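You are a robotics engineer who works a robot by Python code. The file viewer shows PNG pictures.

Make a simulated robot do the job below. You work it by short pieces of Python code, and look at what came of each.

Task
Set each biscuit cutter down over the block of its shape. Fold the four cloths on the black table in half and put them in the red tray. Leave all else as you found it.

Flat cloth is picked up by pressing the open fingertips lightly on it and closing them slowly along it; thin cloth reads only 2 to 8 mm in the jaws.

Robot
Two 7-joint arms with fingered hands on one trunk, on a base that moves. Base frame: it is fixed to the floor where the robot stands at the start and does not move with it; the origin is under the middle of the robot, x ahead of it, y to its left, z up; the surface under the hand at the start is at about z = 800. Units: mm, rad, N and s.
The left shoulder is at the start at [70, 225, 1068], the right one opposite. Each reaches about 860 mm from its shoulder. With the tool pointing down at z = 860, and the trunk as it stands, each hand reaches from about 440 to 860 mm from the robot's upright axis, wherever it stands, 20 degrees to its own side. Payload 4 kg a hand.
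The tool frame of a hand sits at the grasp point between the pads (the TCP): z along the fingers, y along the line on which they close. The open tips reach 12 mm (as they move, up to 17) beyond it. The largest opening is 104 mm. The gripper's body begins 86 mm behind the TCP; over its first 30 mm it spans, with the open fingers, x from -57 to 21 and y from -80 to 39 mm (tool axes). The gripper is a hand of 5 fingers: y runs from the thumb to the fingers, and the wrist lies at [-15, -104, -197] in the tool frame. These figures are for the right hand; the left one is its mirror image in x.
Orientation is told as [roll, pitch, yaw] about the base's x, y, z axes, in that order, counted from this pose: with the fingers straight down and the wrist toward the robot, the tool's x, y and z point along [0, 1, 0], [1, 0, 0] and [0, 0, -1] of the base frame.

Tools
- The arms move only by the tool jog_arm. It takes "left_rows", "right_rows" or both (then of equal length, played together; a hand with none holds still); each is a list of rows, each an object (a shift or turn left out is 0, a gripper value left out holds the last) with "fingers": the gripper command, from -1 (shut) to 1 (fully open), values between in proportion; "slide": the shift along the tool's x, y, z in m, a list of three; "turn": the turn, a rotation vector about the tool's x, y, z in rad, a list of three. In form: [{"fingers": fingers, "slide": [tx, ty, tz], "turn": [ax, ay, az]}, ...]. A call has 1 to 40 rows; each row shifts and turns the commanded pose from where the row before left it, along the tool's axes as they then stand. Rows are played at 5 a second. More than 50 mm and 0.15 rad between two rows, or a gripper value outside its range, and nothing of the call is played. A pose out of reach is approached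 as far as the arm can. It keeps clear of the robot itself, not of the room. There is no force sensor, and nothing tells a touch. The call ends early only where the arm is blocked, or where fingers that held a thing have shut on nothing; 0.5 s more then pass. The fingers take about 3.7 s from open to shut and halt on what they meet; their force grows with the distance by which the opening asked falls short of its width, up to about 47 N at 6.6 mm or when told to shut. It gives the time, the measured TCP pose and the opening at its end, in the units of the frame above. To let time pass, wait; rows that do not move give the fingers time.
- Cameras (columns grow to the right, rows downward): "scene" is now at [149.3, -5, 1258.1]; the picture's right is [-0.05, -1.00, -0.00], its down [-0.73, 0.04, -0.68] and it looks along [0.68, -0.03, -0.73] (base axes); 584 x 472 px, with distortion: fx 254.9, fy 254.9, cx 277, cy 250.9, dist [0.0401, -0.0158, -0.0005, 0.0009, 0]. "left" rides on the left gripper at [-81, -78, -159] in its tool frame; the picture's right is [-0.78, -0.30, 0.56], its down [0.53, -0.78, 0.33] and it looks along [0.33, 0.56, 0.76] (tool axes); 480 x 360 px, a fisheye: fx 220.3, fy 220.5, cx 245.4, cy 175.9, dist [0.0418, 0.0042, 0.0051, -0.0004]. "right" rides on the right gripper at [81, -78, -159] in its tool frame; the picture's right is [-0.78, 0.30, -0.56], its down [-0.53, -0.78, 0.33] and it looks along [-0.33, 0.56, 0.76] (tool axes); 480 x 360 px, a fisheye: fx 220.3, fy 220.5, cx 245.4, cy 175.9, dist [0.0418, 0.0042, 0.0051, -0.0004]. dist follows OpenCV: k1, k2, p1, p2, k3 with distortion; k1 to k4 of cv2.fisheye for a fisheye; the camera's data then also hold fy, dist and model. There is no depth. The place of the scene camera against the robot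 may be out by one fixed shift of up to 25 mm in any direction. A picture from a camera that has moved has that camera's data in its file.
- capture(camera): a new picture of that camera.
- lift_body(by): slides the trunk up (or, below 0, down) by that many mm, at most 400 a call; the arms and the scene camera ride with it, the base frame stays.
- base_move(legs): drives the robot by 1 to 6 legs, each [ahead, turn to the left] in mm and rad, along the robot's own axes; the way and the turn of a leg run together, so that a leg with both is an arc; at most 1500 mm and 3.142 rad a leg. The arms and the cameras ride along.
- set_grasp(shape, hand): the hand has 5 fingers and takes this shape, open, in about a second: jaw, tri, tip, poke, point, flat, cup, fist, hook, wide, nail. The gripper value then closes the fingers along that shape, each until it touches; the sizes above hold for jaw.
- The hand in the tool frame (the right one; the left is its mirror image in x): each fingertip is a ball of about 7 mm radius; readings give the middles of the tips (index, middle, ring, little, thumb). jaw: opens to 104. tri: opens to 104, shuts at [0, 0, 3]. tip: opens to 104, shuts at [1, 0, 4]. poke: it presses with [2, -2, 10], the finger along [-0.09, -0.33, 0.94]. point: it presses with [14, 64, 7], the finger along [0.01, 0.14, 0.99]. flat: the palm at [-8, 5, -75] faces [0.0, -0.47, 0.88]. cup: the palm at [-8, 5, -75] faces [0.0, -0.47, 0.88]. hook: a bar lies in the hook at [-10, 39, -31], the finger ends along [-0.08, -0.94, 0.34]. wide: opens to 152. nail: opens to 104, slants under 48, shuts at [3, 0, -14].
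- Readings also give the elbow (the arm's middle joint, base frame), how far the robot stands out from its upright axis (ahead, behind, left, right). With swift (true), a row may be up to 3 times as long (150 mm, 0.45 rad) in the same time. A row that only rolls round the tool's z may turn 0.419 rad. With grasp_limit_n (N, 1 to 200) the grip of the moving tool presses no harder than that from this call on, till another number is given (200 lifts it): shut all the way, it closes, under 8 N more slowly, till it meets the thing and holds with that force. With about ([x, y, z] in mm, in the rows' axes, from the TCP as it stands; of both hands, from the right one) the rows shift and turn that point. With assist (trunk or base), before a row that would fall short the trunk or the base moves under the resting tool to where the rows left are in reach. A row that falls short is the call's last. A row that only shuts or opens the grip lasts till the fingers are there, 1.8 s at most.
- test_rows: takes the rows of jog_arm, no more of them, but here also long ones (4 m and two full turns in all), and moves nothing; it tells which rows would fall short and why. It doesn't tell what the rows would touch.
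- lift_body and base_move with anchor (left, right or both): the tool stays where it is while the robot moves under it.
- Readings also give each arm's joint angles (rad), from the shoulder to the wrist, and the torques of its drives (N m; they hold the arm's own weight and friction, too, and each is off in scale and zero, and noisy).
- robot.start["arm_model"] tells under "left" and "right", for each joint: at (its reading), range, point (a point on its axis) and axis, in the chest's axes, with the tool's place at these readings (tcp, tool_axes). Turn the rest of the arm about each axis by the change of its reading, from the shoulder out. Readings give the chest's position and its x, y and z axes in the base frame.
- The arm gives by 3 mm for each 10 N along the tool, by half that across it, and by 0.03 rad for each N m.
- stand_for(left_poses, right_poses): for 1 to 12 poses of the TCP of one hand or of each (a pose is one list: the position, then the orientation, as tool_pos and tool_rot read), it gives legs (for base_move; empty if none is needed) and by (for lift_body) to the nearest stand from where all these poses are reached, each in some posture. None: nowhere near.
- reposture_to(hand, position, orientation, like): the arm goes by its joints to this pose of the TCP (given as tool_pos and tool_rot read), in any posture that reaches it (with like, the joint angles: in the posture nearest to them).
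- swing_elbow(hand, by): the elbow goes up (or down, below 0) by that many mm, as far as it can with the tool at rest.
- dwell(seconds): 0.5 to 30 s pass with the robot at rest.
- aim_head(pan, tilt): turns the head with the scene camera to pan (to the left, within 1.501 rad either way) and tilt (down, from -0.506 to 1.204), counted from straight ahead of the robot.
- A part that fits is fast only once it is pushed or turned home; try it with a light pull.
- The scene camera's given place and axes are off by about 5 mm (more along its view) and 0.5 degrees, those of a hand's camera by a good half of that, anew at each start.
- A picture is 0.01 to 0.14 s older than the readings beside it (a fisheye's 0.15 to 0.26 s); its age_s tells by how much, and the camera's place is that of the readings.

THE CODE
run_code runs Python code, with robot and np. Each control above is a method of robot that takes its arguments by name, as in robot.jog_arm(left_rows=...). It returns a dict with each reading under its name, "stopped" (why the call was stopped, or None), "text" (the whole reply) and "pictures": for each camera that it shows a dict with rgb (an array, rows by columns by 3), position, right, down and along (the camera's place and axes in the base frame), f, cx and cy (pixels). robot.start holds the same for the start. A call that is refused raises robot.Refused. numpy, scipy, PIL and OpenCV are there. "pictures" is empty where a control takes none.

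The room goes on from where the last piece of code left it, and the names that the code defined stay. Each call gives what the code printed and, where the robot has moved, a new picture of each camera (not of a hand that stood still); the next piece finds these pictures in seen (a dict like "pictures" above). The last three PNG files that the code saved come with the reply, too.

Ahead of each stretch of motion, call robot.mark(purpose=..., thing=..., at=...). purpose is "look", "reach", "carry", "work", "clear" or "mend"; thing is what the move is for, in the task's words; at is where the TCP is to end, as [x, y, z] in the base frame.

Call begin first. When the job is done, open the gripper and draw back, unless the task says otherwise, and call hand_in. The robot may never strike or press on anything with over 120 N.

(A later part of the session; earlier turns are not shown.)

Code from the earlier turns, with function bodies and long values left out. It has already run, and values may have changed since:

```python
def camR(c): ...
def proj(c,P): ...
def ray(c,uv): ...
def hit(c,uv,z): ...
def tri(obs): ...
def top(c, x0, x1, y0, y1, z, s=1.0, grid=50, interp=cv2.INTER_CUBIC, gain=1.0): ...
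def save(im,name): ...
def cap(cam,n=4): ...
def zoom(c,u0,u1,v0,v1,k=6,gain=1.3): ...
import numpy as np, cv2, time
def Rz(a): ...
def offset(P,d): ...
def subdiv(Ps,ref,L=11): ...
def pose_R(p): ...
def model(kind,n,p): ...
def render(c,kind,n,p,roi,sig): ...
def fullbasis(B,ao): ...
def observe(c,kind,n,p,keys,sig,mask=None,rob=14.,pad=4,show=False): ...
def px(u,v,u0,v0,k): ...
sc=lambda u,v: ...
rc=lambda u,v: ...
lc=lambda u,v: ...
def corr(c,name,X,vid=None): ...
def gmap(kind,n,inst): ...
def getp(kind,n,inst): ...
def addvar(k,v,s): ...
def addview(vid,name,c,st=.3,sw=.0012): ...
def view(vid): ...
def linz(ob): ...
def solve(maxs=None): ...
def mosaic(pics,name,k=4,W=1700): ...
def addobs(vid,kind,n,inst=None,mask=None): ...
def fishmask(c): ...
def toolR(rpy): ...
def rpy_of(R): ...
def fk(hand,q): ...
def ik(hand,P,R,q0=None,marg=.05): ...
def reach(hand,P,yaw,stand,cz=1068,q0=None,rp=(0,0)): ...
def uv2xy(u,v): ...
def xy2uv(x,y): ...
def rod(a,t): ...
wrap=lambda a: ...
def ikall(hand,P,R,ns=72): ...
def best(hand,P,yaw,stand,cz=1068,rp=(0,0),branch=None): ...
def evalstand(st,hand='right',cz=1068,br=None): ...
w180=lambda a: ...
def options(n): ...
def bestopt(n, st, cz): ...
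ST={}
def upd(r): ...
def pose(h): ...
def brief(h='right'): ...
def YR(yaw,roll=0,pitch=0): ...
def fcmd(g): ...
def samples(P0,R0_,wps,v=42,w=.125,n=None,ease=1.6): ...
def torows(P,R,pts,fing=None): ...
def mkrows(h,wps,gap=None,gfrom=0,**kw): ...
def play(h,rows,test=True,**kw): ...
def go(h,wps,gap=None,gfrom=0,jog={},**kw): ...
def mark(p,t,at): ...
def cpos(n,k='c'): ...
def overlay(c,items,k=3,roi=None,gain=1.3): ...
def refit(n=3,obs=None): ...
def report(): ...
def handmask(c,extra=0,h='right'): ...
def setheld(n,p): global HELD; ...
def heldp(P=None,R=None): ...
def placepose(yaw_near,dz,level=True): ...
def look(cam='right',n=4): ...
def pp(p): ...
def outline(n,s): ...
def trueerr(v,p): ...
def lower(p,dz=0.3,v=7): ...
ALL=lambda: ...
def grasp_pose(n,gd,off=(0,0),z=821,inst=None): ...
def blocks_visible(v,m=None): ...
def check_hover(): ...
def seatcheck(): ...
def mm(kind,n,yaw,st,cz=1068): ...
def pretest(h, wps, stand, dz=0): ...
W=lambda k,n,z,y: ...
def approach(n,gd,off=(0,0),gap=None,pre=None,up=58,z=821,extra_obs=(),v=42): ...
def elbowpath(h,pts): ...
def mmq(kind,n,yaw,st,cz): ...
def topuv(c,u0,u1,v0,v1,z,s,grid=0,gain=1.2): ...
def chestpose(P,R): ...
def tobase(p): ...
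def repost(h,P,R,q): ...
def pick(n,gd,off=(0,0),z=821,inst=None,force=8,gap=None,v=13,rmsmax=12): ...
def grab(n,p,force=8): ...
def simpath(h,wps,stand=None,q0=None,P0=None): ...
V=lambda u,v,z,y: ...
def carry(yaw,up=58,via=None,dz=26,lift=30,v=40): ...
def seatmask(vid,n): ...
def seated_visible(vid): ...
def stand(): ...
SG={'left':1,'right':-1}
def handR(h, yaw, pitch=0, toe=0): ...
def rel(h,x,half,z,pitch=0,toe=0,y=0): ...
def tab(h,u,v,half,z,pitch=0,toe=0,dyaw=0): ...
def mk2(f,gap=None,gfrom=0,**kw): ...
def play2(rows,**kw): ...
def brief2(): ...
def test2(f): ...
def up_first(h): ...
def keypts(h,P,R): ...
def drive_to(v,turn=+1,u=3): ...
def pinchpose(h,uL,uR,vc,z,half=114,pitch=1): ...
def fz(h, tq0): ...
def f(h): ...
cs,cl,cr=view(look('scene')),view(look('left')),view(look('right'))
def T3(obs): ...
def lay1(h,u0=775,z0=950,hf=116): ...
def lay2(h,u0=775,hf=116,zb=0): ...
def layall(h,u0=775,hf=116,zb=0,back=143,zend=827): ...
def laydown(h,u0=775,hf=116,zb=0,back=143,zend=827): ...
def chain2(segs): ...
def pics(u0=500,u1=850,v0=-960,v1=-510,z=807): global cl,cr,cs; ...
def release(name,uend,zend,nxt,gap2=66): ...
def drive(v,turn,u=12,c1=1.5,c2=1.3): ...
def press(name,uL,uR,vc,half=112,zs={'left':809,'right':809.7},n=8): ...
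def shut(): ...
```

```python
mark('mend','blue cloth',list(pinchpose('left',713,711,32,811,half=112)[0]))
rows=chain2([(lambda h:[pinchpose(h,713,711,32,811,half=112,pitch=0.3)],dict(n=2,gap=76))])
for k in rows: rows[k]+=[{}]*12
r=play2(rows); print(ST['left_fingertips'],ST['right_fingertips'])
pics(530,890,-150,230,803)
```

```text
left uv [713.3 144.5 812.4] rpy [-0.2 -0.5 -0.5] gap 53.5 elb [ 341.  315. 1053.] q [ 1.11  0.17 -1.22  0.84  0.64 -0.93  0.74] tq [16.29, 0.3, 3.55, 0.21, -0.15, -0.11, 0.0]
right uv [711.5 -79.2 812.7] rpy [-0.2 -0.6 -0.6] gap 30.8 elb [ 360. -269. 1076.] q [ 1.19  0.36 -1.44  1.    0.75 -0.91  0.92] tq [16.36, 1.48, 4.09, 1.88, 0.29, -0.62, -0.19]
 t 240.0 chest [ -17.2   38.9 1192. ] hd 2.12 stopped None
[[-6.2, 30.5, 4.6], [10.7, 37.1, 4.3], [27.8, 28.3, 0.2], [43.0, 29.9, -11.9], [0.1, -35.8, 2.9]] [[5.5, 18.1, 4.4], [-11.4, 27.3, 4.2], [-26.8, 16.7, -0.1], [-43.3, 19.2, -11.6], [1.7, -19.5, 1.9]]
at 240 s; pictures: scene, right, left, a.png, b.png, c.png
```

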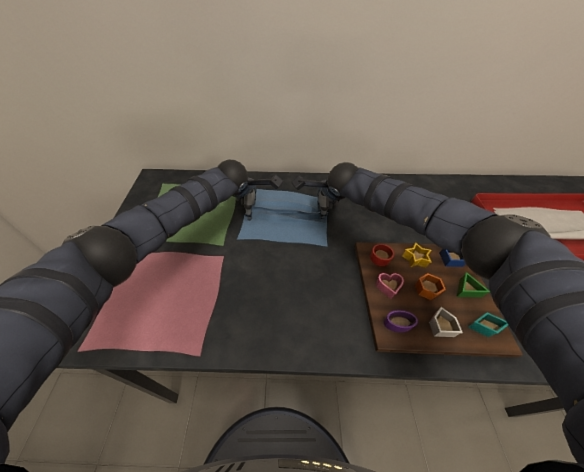

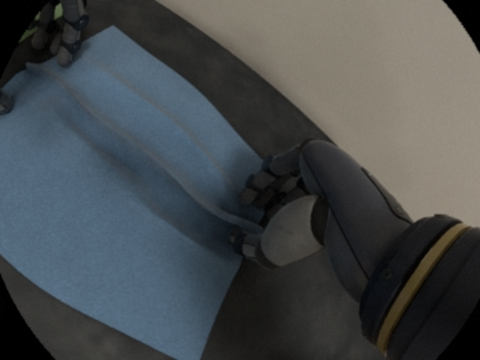

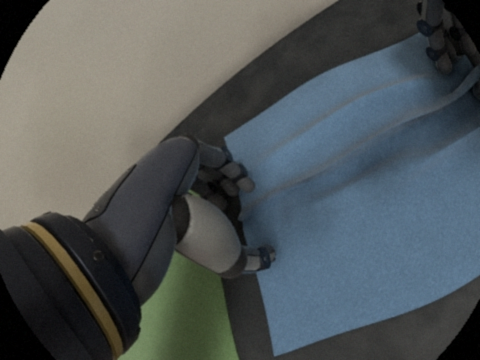

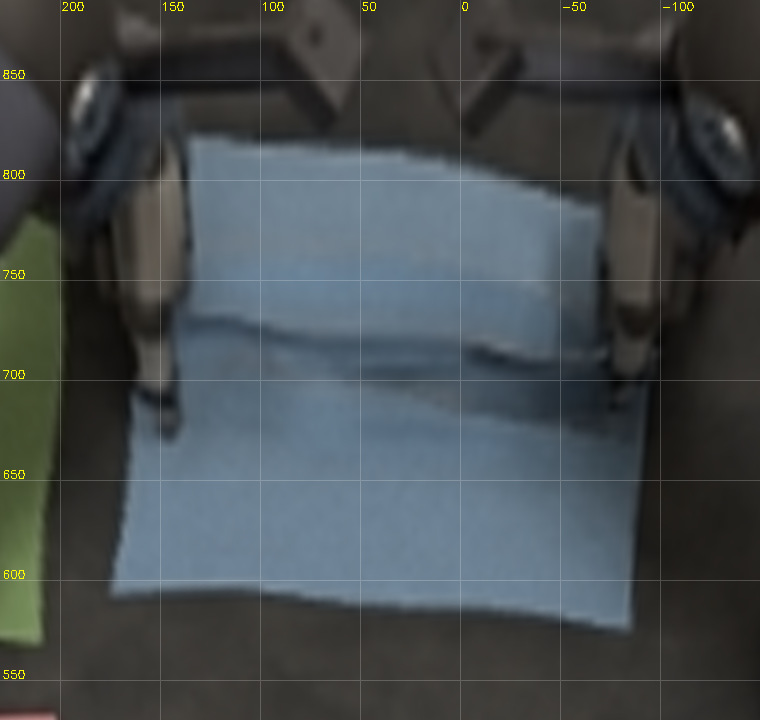

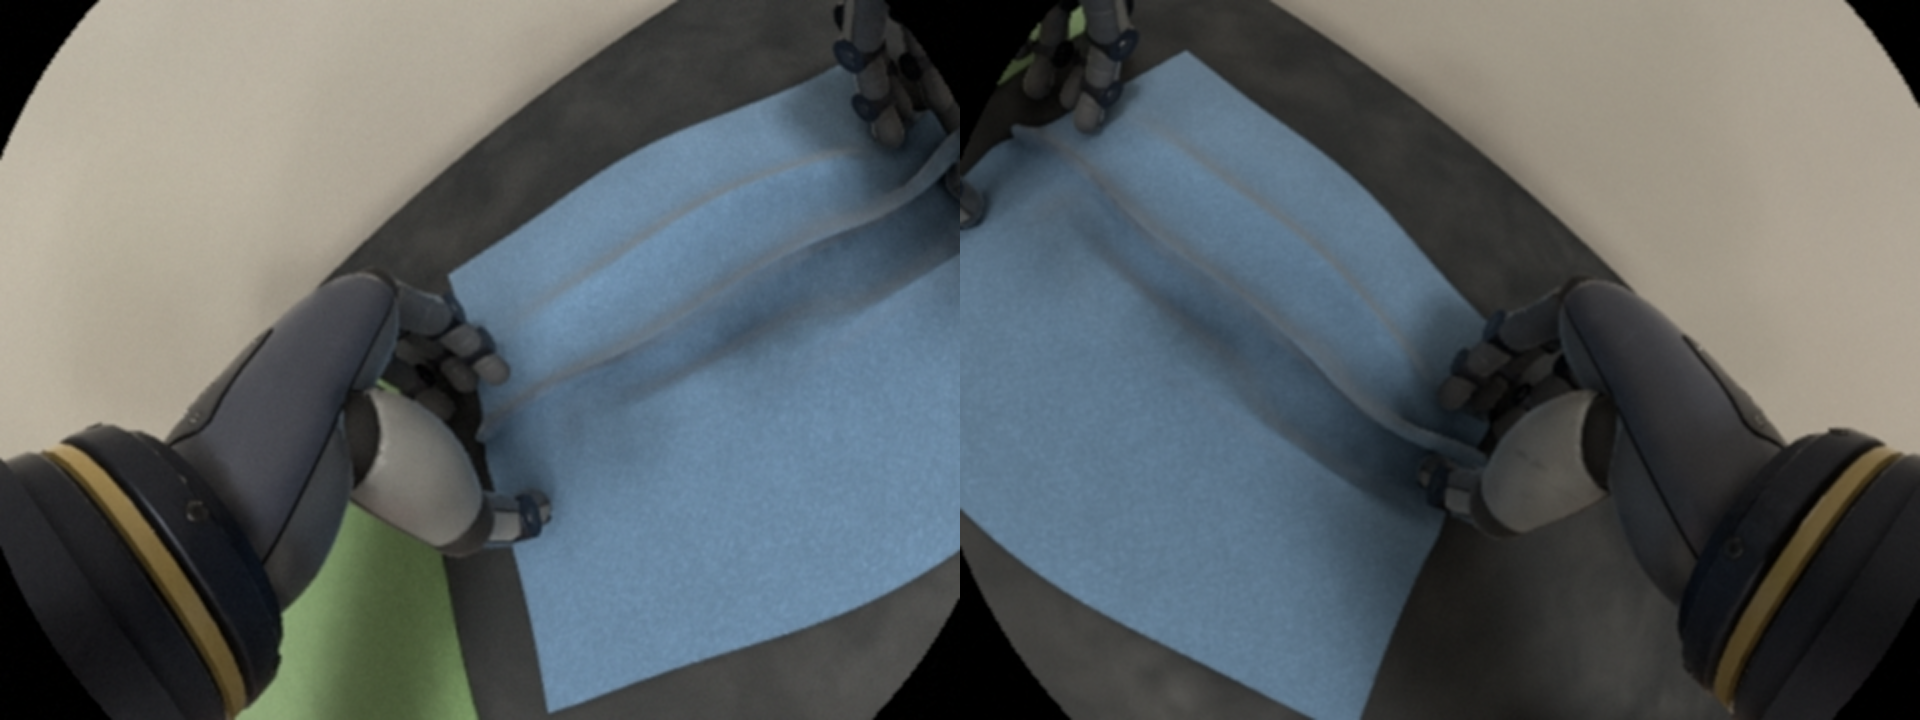

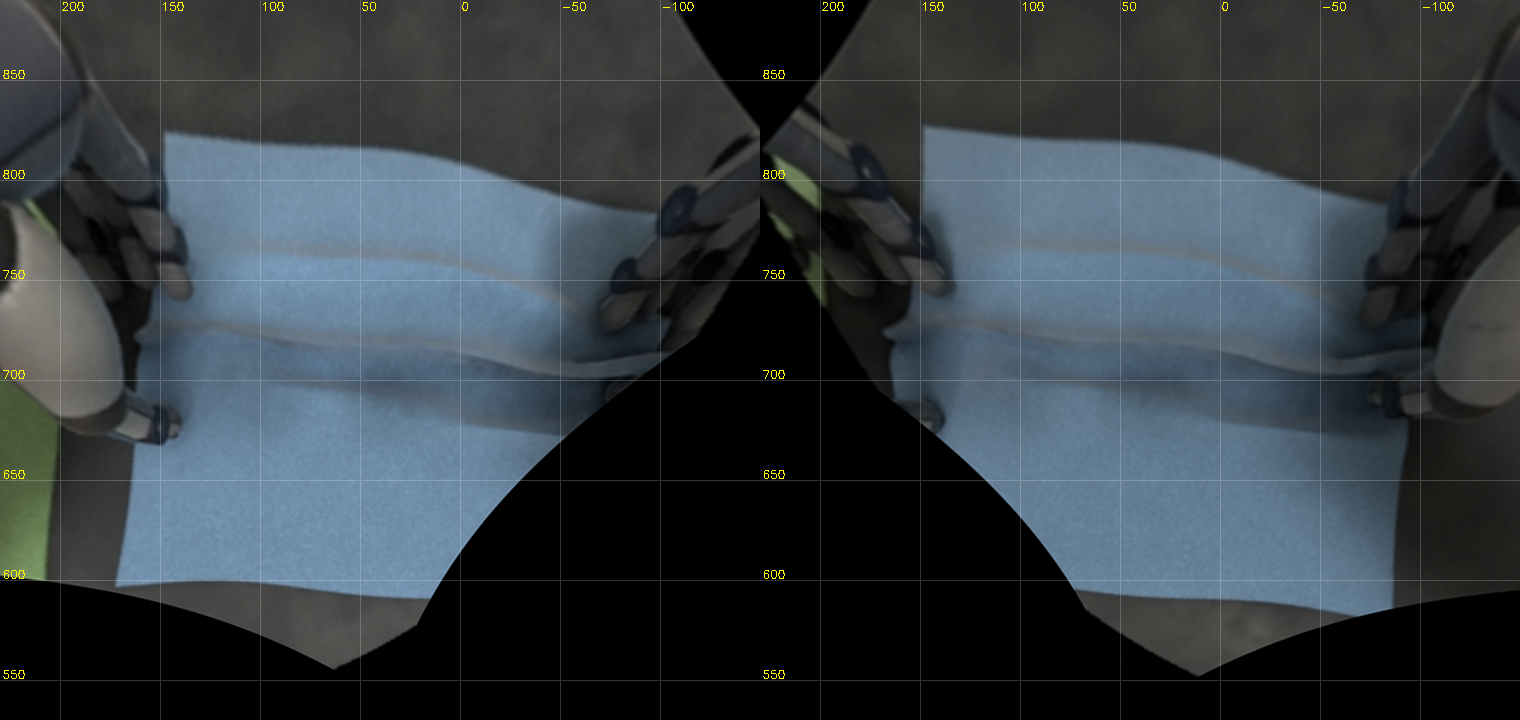

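```python
def strokepose(h,uL,uR,z,vc=36,half=111,pitch=-4):
    P,R=tab(h,uL if h=='left' else uR,vc,half,z,pitch,0,0); return P,R
mark('mend','blue cloth',list(strokepose('left',570,535,830)[0]))
zc=812.7+32.5*np.sin(np.radians(4))   # touch height with the fingers pitched down
print(zc)
rows=chain2([(lambda h:[pinchpose(h,713,711,32,838,half=112,pitch=0)],dict(n=3,gap=50,gfrom=1)),
 (lambda h:[strokepose(h,650,640,842),strokepose(h,630,615,826)],dict(n=5)),
 (lambda h:[strokepose(h,628,612,zc-2.3)],dict(n=3)),
 (lambda h:[strokepose(h,570,535,zc-2.3)],dict(n=10)),
 (lambda h:[strokepose(h,572,545,850,pitch=-1)],dict(n=4))])
r=play2(rows); print(ST['left_fingertips'],ST['right_fingertips'])
pics(470,870,-150,230,803)
```

```text
814.9670853966841
left uv [710.1 145.3 835.6] rpy [ 0.4  0.5 -0.5] gap 48.2 elb [ 343.  323. 1061.] q [ 1.14  0.19 -1.2   0.91  0.66 -1.01  0.73] tq [19.46, 0.09, 5.25, 1.55, -0.5, 0.52, 0.06]
right uv [706.  -80.7 834.1] rpy [ 0.1  0.8 -0.7] gap 48.4 elb [ 360. -279. 1085.] q [ 1.21  0.39 -1.42  1.07  0.79 -0.98  0.91] tq [21.53, 1.4, 6.72, 2.26, -0.38, 0.34, -0.04]
 t 241.0 chest [ -15.9   38.8 1191.9] hd 2.12 stopped stopped in row 4 (left hand): the held thing left the tool; the commanded pose is now the measured one
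[[-6.0, 31.3, 4.3], [10.3, 31.3, 4.0], [28.4, 31.4, -0.3], [43.0, 34.4, -11.9], [0.4, -31.2, 3.4]] [[5.9, 32.3, 4.3], [-11.5, 32.2, 4.0], [-27.2, 31.5, -0.2], [-42.9, 35.0, -12.1], [-0.2, -31.9, 3.2]]
at 241 s; pictures: scene, right, left, a.png, b.png, c.png
```

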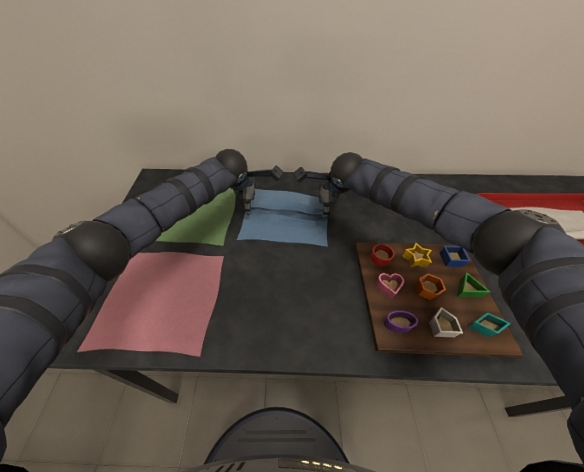

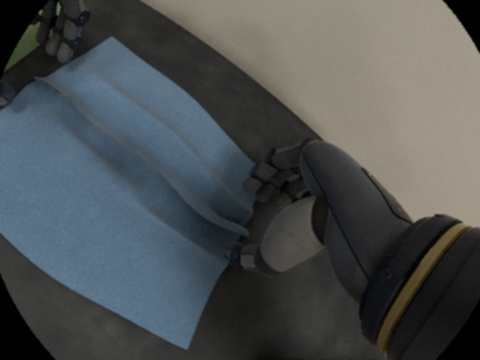

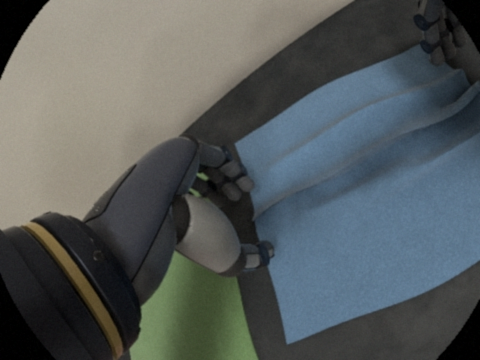

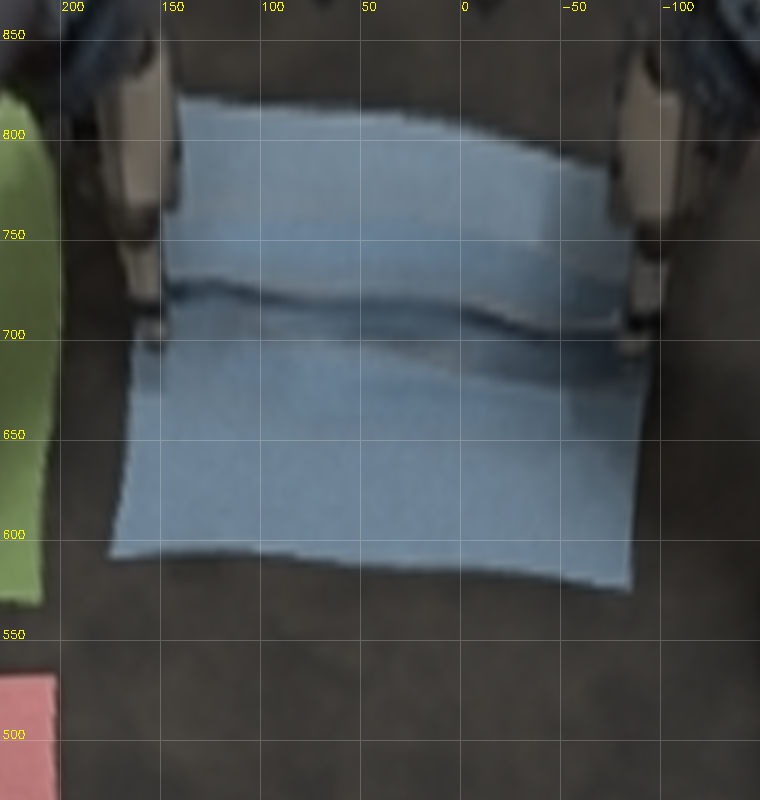

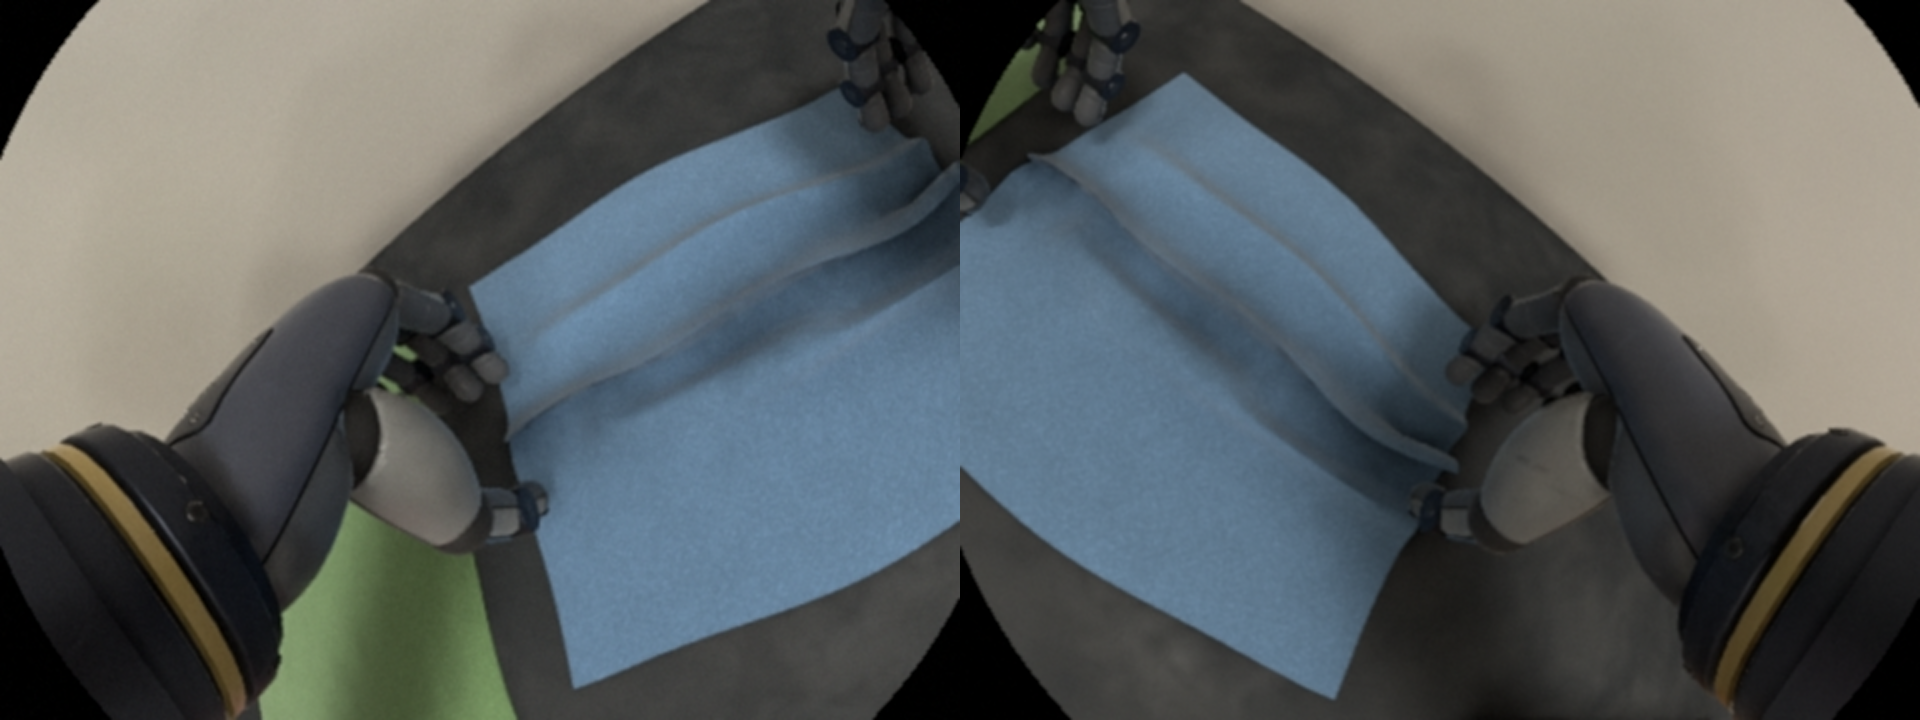

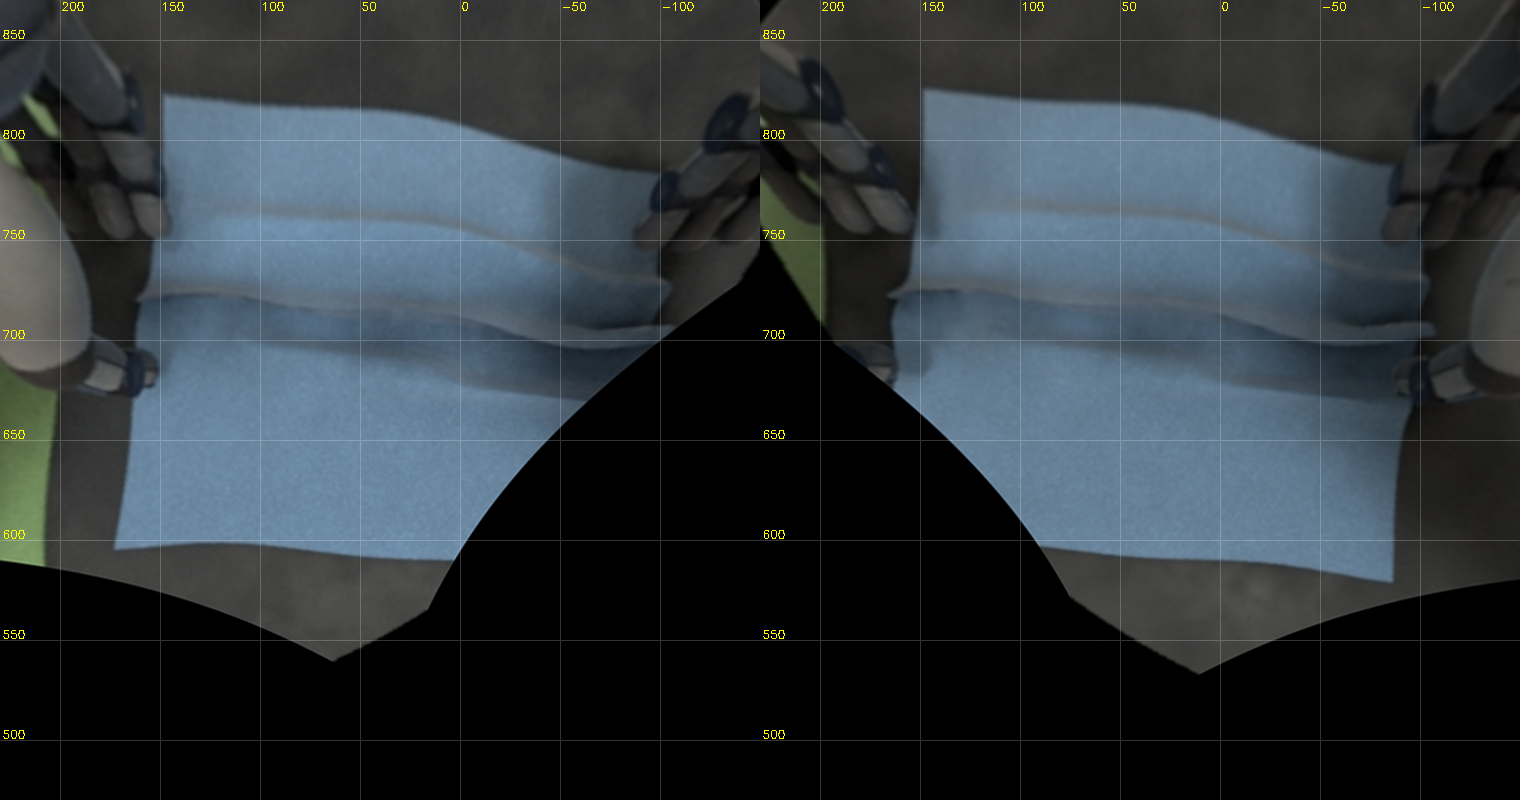

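```python
save(np.hstack([zoom(cl,230,300,180,250,7,1.6),zoom(cr,10,80,45,115,7,1.6),zoom(cr,200,270,190,260,7,1.6),zoom(cl,410,480,55,125,7,1.6)]),'a')
save(np.vstack([topuv(cl,660,770,-130,190,817,4.0,grid=25,gain=1.6),topuv(cr,660,770,-130,190,817,4.0,grid=25,gain=1.6)]),'b')
```

```text
at 241 s; pictures: a.png, b.png
```

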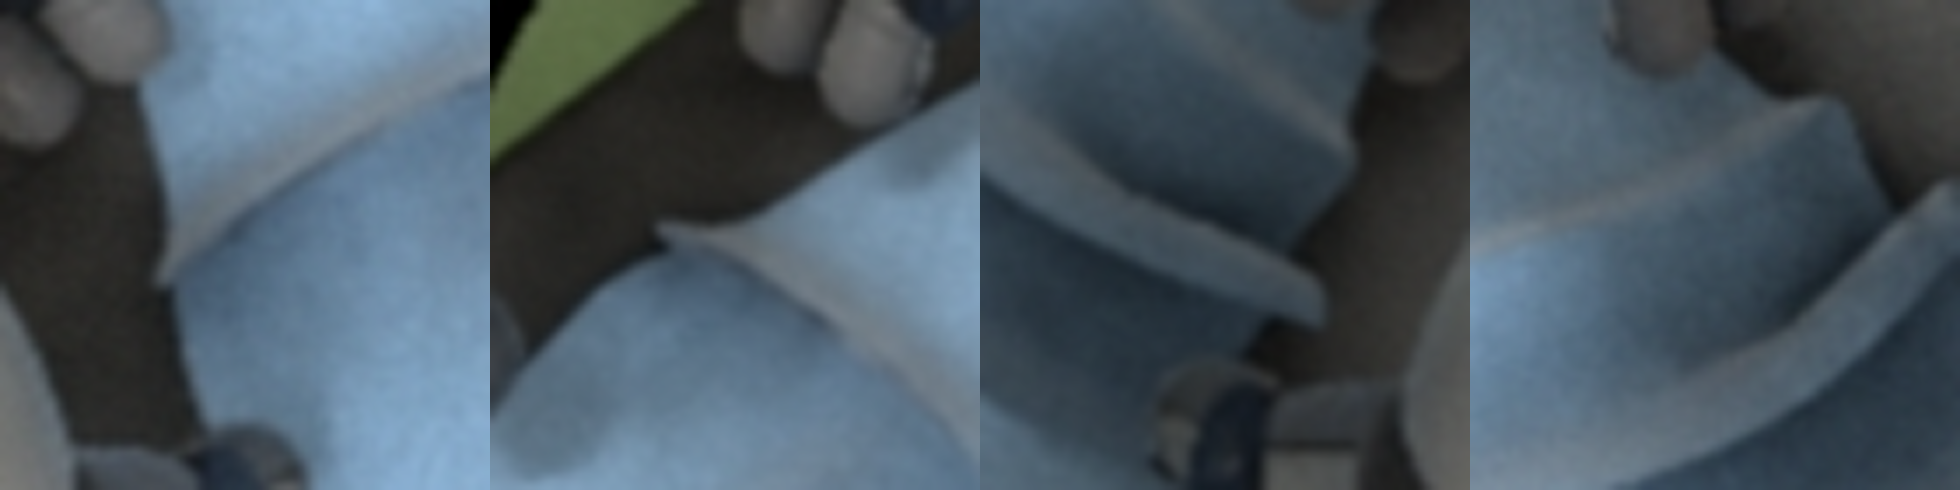

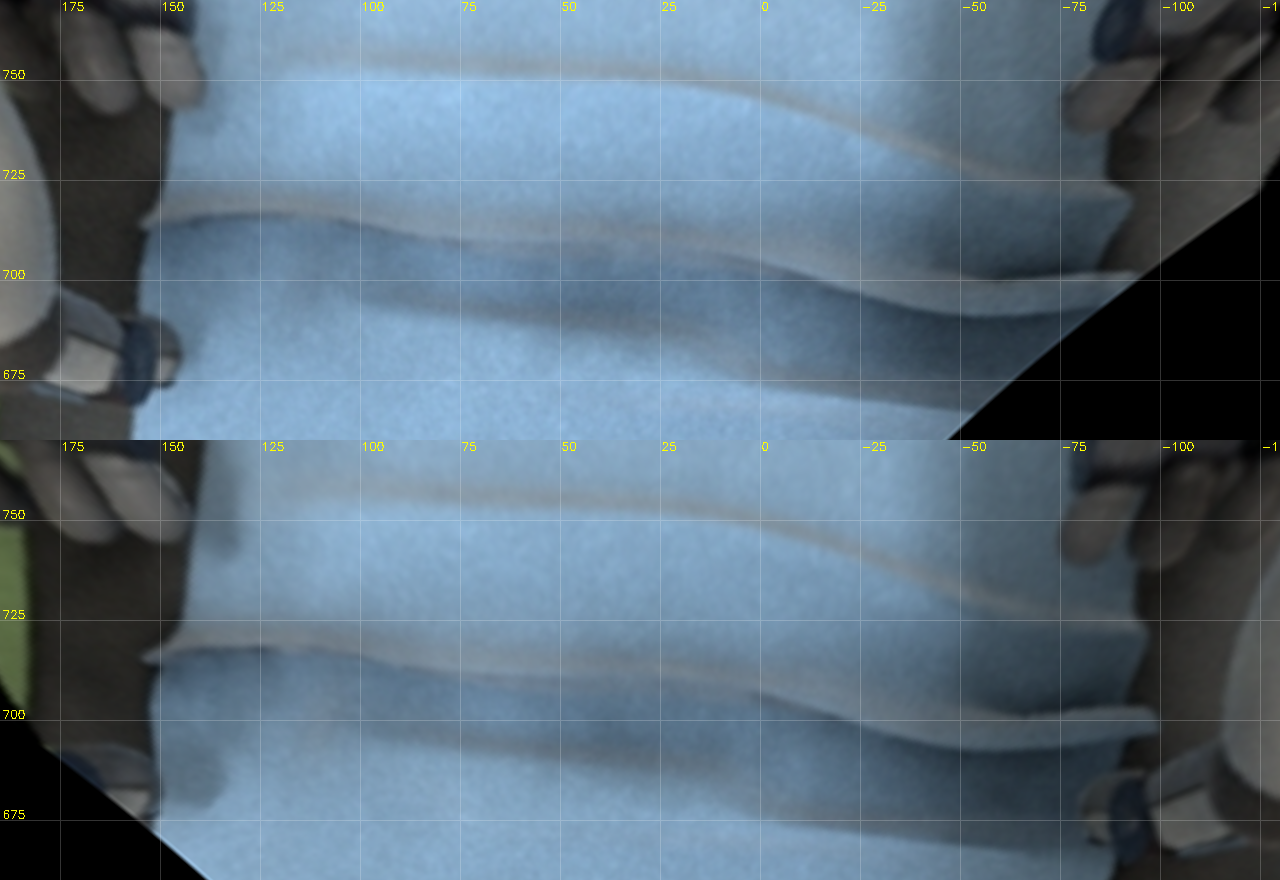

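```python
def along(PR,d):
    P,R=PR; y=R[:,1].copy(); y[2]=0; y/=np.linalg.norm(y); return P+d*y,R
def pinch(name,uL,uR,vc,shift=0,half=111,zs={'left':809.8,'right':810},pitch=1.5,n0=3,nclose=9,gap=None,purpose='reach',via=None):
    pp=lambda h,z,d=0: along(pinchpose(h,uL,uR,vc,z,half=half,pitch=pitch),d)
    mark(purpose,name,list(pp('left',zs['left'])[0]))
    k0=dict(n=n0); 
    if gap: k0['gap']=gap
    rows=chain2([(lambda h:([pp(h,via[0],-shift+via[1])] if via else [])+[pp(h,830,-shift)],k0),
                 (lambda h:[pp(h,zs[h],-shift)],dict(n=4))])
    for h in SG:
        k=h+'_rows'; R=pp(h,810)[1]; y=R[:,1].copy(); y[2]=0; y/=np.linalg.norm(y)
        s=[float(x) for x in R.T@y*shift/nclose/1000]
        rows[k]+=[{}]+[dict(slide=s) for i in range(nclose)]+[{}]*3
        rows[k][-nclose-3]['fingers']=-1
        if shift==0: rows[k][-nclose-3]['slide']=[0,0,0.0002]
    r=play2(rows); print(ST['left_fingertips'],ST['right_fingertips']); return r
r=pinch('blue cloth',722,705,28.5,shift=22,purpose='mend')
pics(530,890,-150,230,803)
```

```text
left uv [720.8 137.5 813.6] rpy [-0.1 -1.9 -4.6] gap 0.0 elb [ 343.  307. 1053.] q [ 1.11  0.15 -1.2   0.79  0.66 -0.87  0.63] tq [18.05, 2.01, 3.94, 0.55, -0.72, 0.09, 0.02]
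right uv [703.1 -81.8 813. ] rpy [ 0.  -1.6 -4.3] gap 0.0 elb [ 355. -276. 1070.] q [ 1.16  0.38 -1.42  1.07  0.66 -0.96  1.03] tq [19.63, 2.78, 5.75, 1.82, -0.71, 0.29, -0.05]
 t 245.6 chest [ -18.    38.7 1192. ] hd 2.11 stopped None
[[-6.0, -1.3, 2.5], [13.2, -2.5, 1.6], [27.4, 0.3, 0.1], [43.0, 2.2, -12.1], [-0.9, -16.1, 1.3]] [[6.0, -3.9, 1.9], [-10.7, -3.8, 2.3], [-27.5, -0.2, 1.1], [-42.3, 2.2, -12.4], [0.4, -16.7, 1.4]]
at 246 s; pictures: scene, right, left, a.png, b.png, c.png
```

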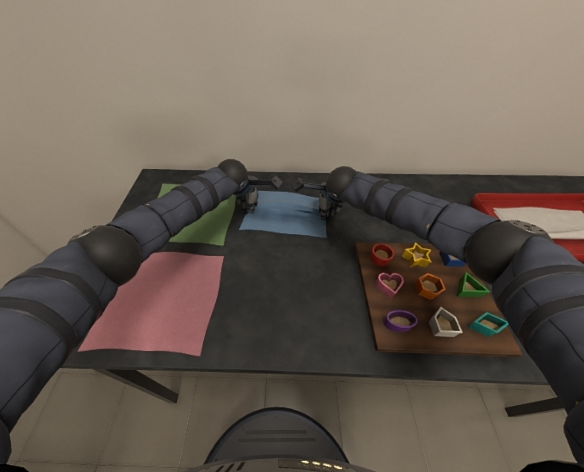

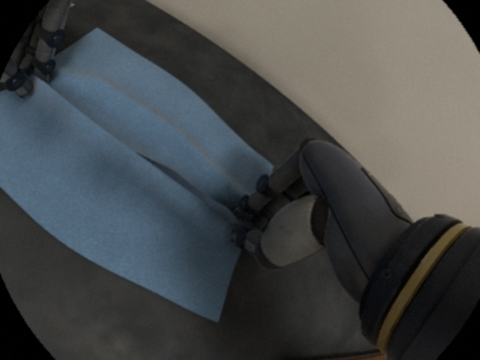

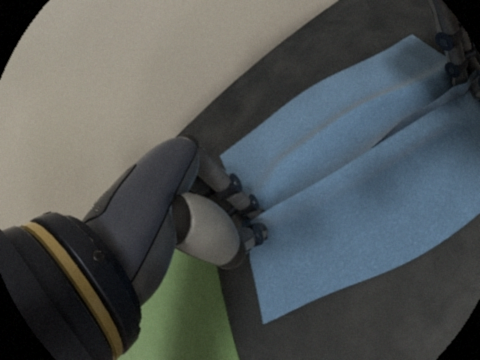

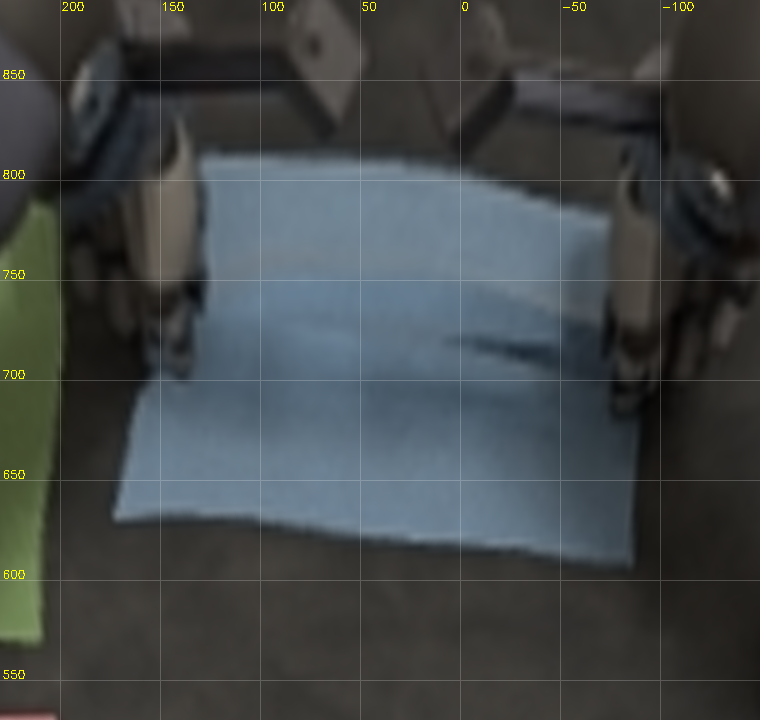

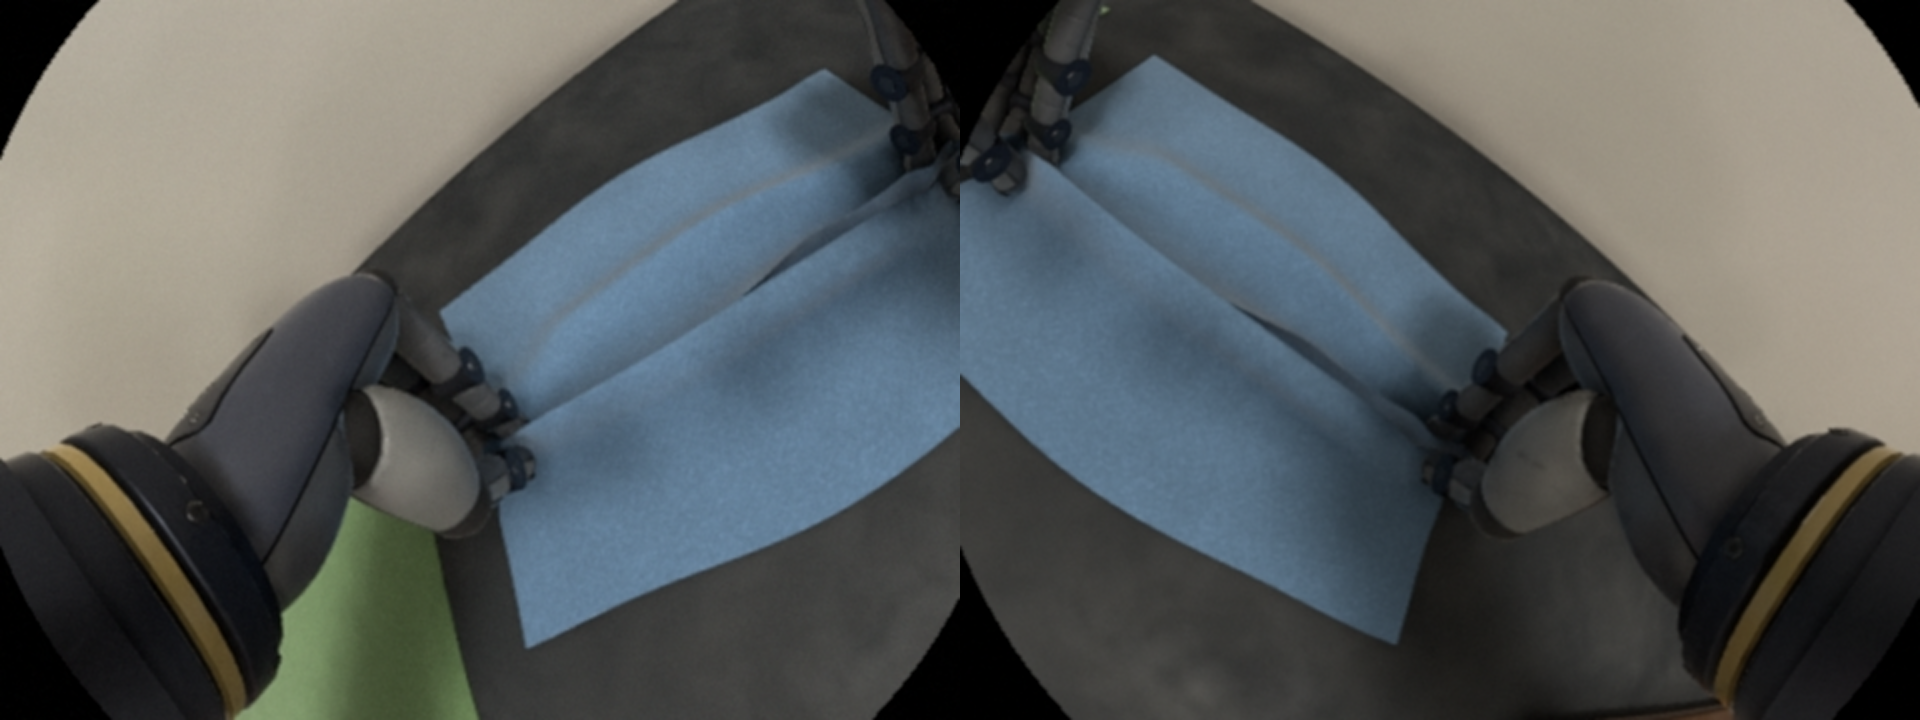

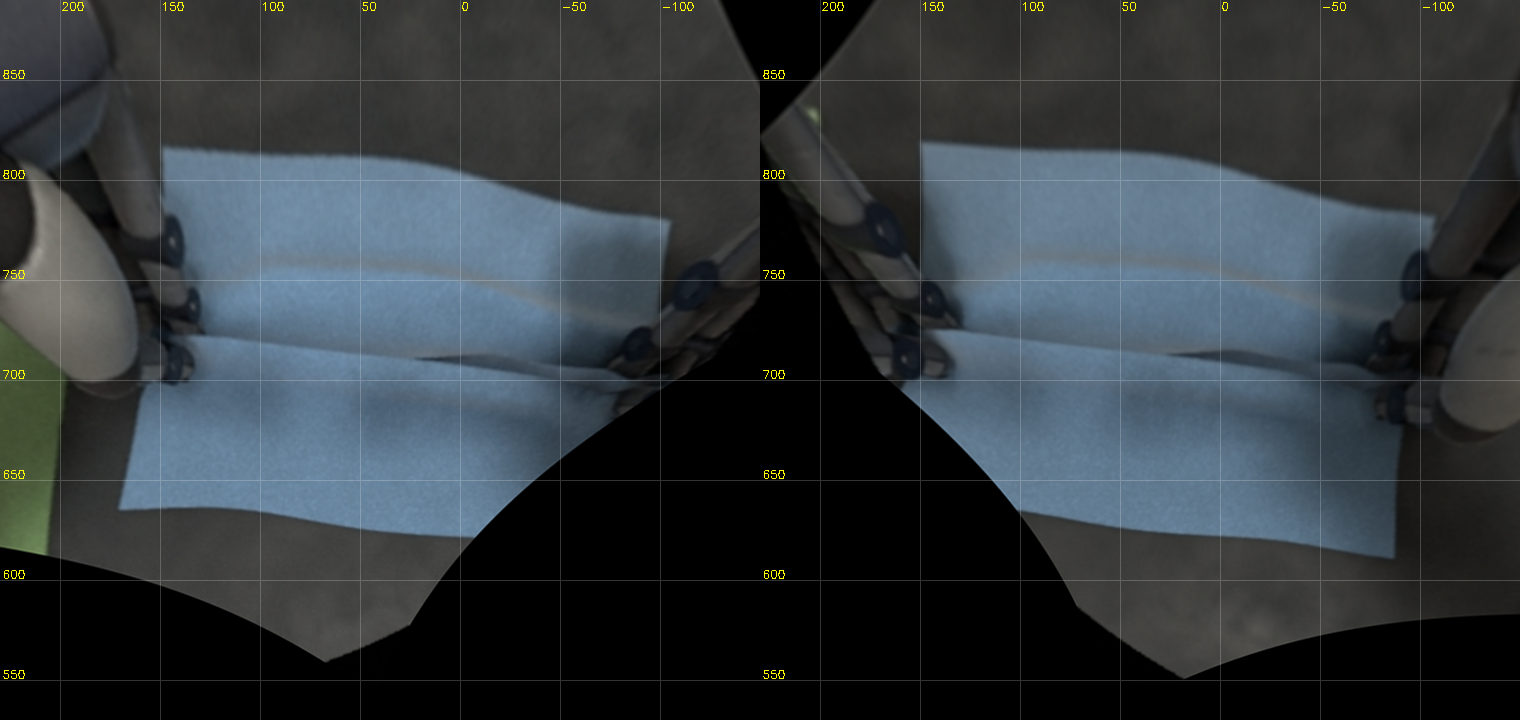

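```python
mark('work','blue cloth',list(rel('left',640,114,1005,8)[0]))
rows=chain2([(lambda h:[pinchpose(h,721,704,28.5,828,half=111,pitch=1.5),pinchpose(h,712,698,29,900,half=112.5,pitch=6),pinchpose(h,690,682,35,960,half=113.5,pitch=8),rel(h,640,114,1005,8)],dict(n=11))])
r=play2(rows); print(ST['left_fingertips'],ST['right_fingertips'])
cs,cl,cr=view(look('scene')),view(look('left')),view(look('right'))
save(zoom(cs,200,360,150,260,7,1.4),'a')
save(np.hstack([zoom(cl,240,480,60,270,4,1.4),zoom(cr,0,250,60,270,4,1.4)]),'b')
```

```text
left uv [ 618.1  176.4 1002.6] rpy [-0.1 -7.8  2.5] gap 0.0 elb [ 316.  430. 1097.] q [ 1.21  0.54 -1.11  1.72  0.62 -1.46  1.  ] tq [17.82, 2.98, 7.85, -0.43, -1.3, -0.13, 0.0]
right uv [ 627.4  -51.1 1002.8] rpy [ 0.2 -8.   2.2] gap 0.0 elb [ 349. -342. 1145.] q [ 1.39  0.6  -1.35  1.72  0.74 -1.34  1.13] tq [18.89, 3.56, 7.94, 0.93, -0.86, -0.37, -0.23]
 t 248.5 chest [ -15.9   38.9 1192.1] hd 2.12 stopped None
[[-6.0, -1.3, 2.5], [12.7, -4.0, 1.9], [27.4, 0.3, 0.1], [43.0, 2.2, -12.1], [-1.1, -15.0, 2.1]] [[5.7, -1.3, 2.7], [-12.4, -3.5, 2.5], [-27.5, -0.2, 1.1], [-42.3, 2.2, -12.4], [-0.2, -15.2, 2.2]]
at 250 s; pictures: scene, right, left, a.png, b.png
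```

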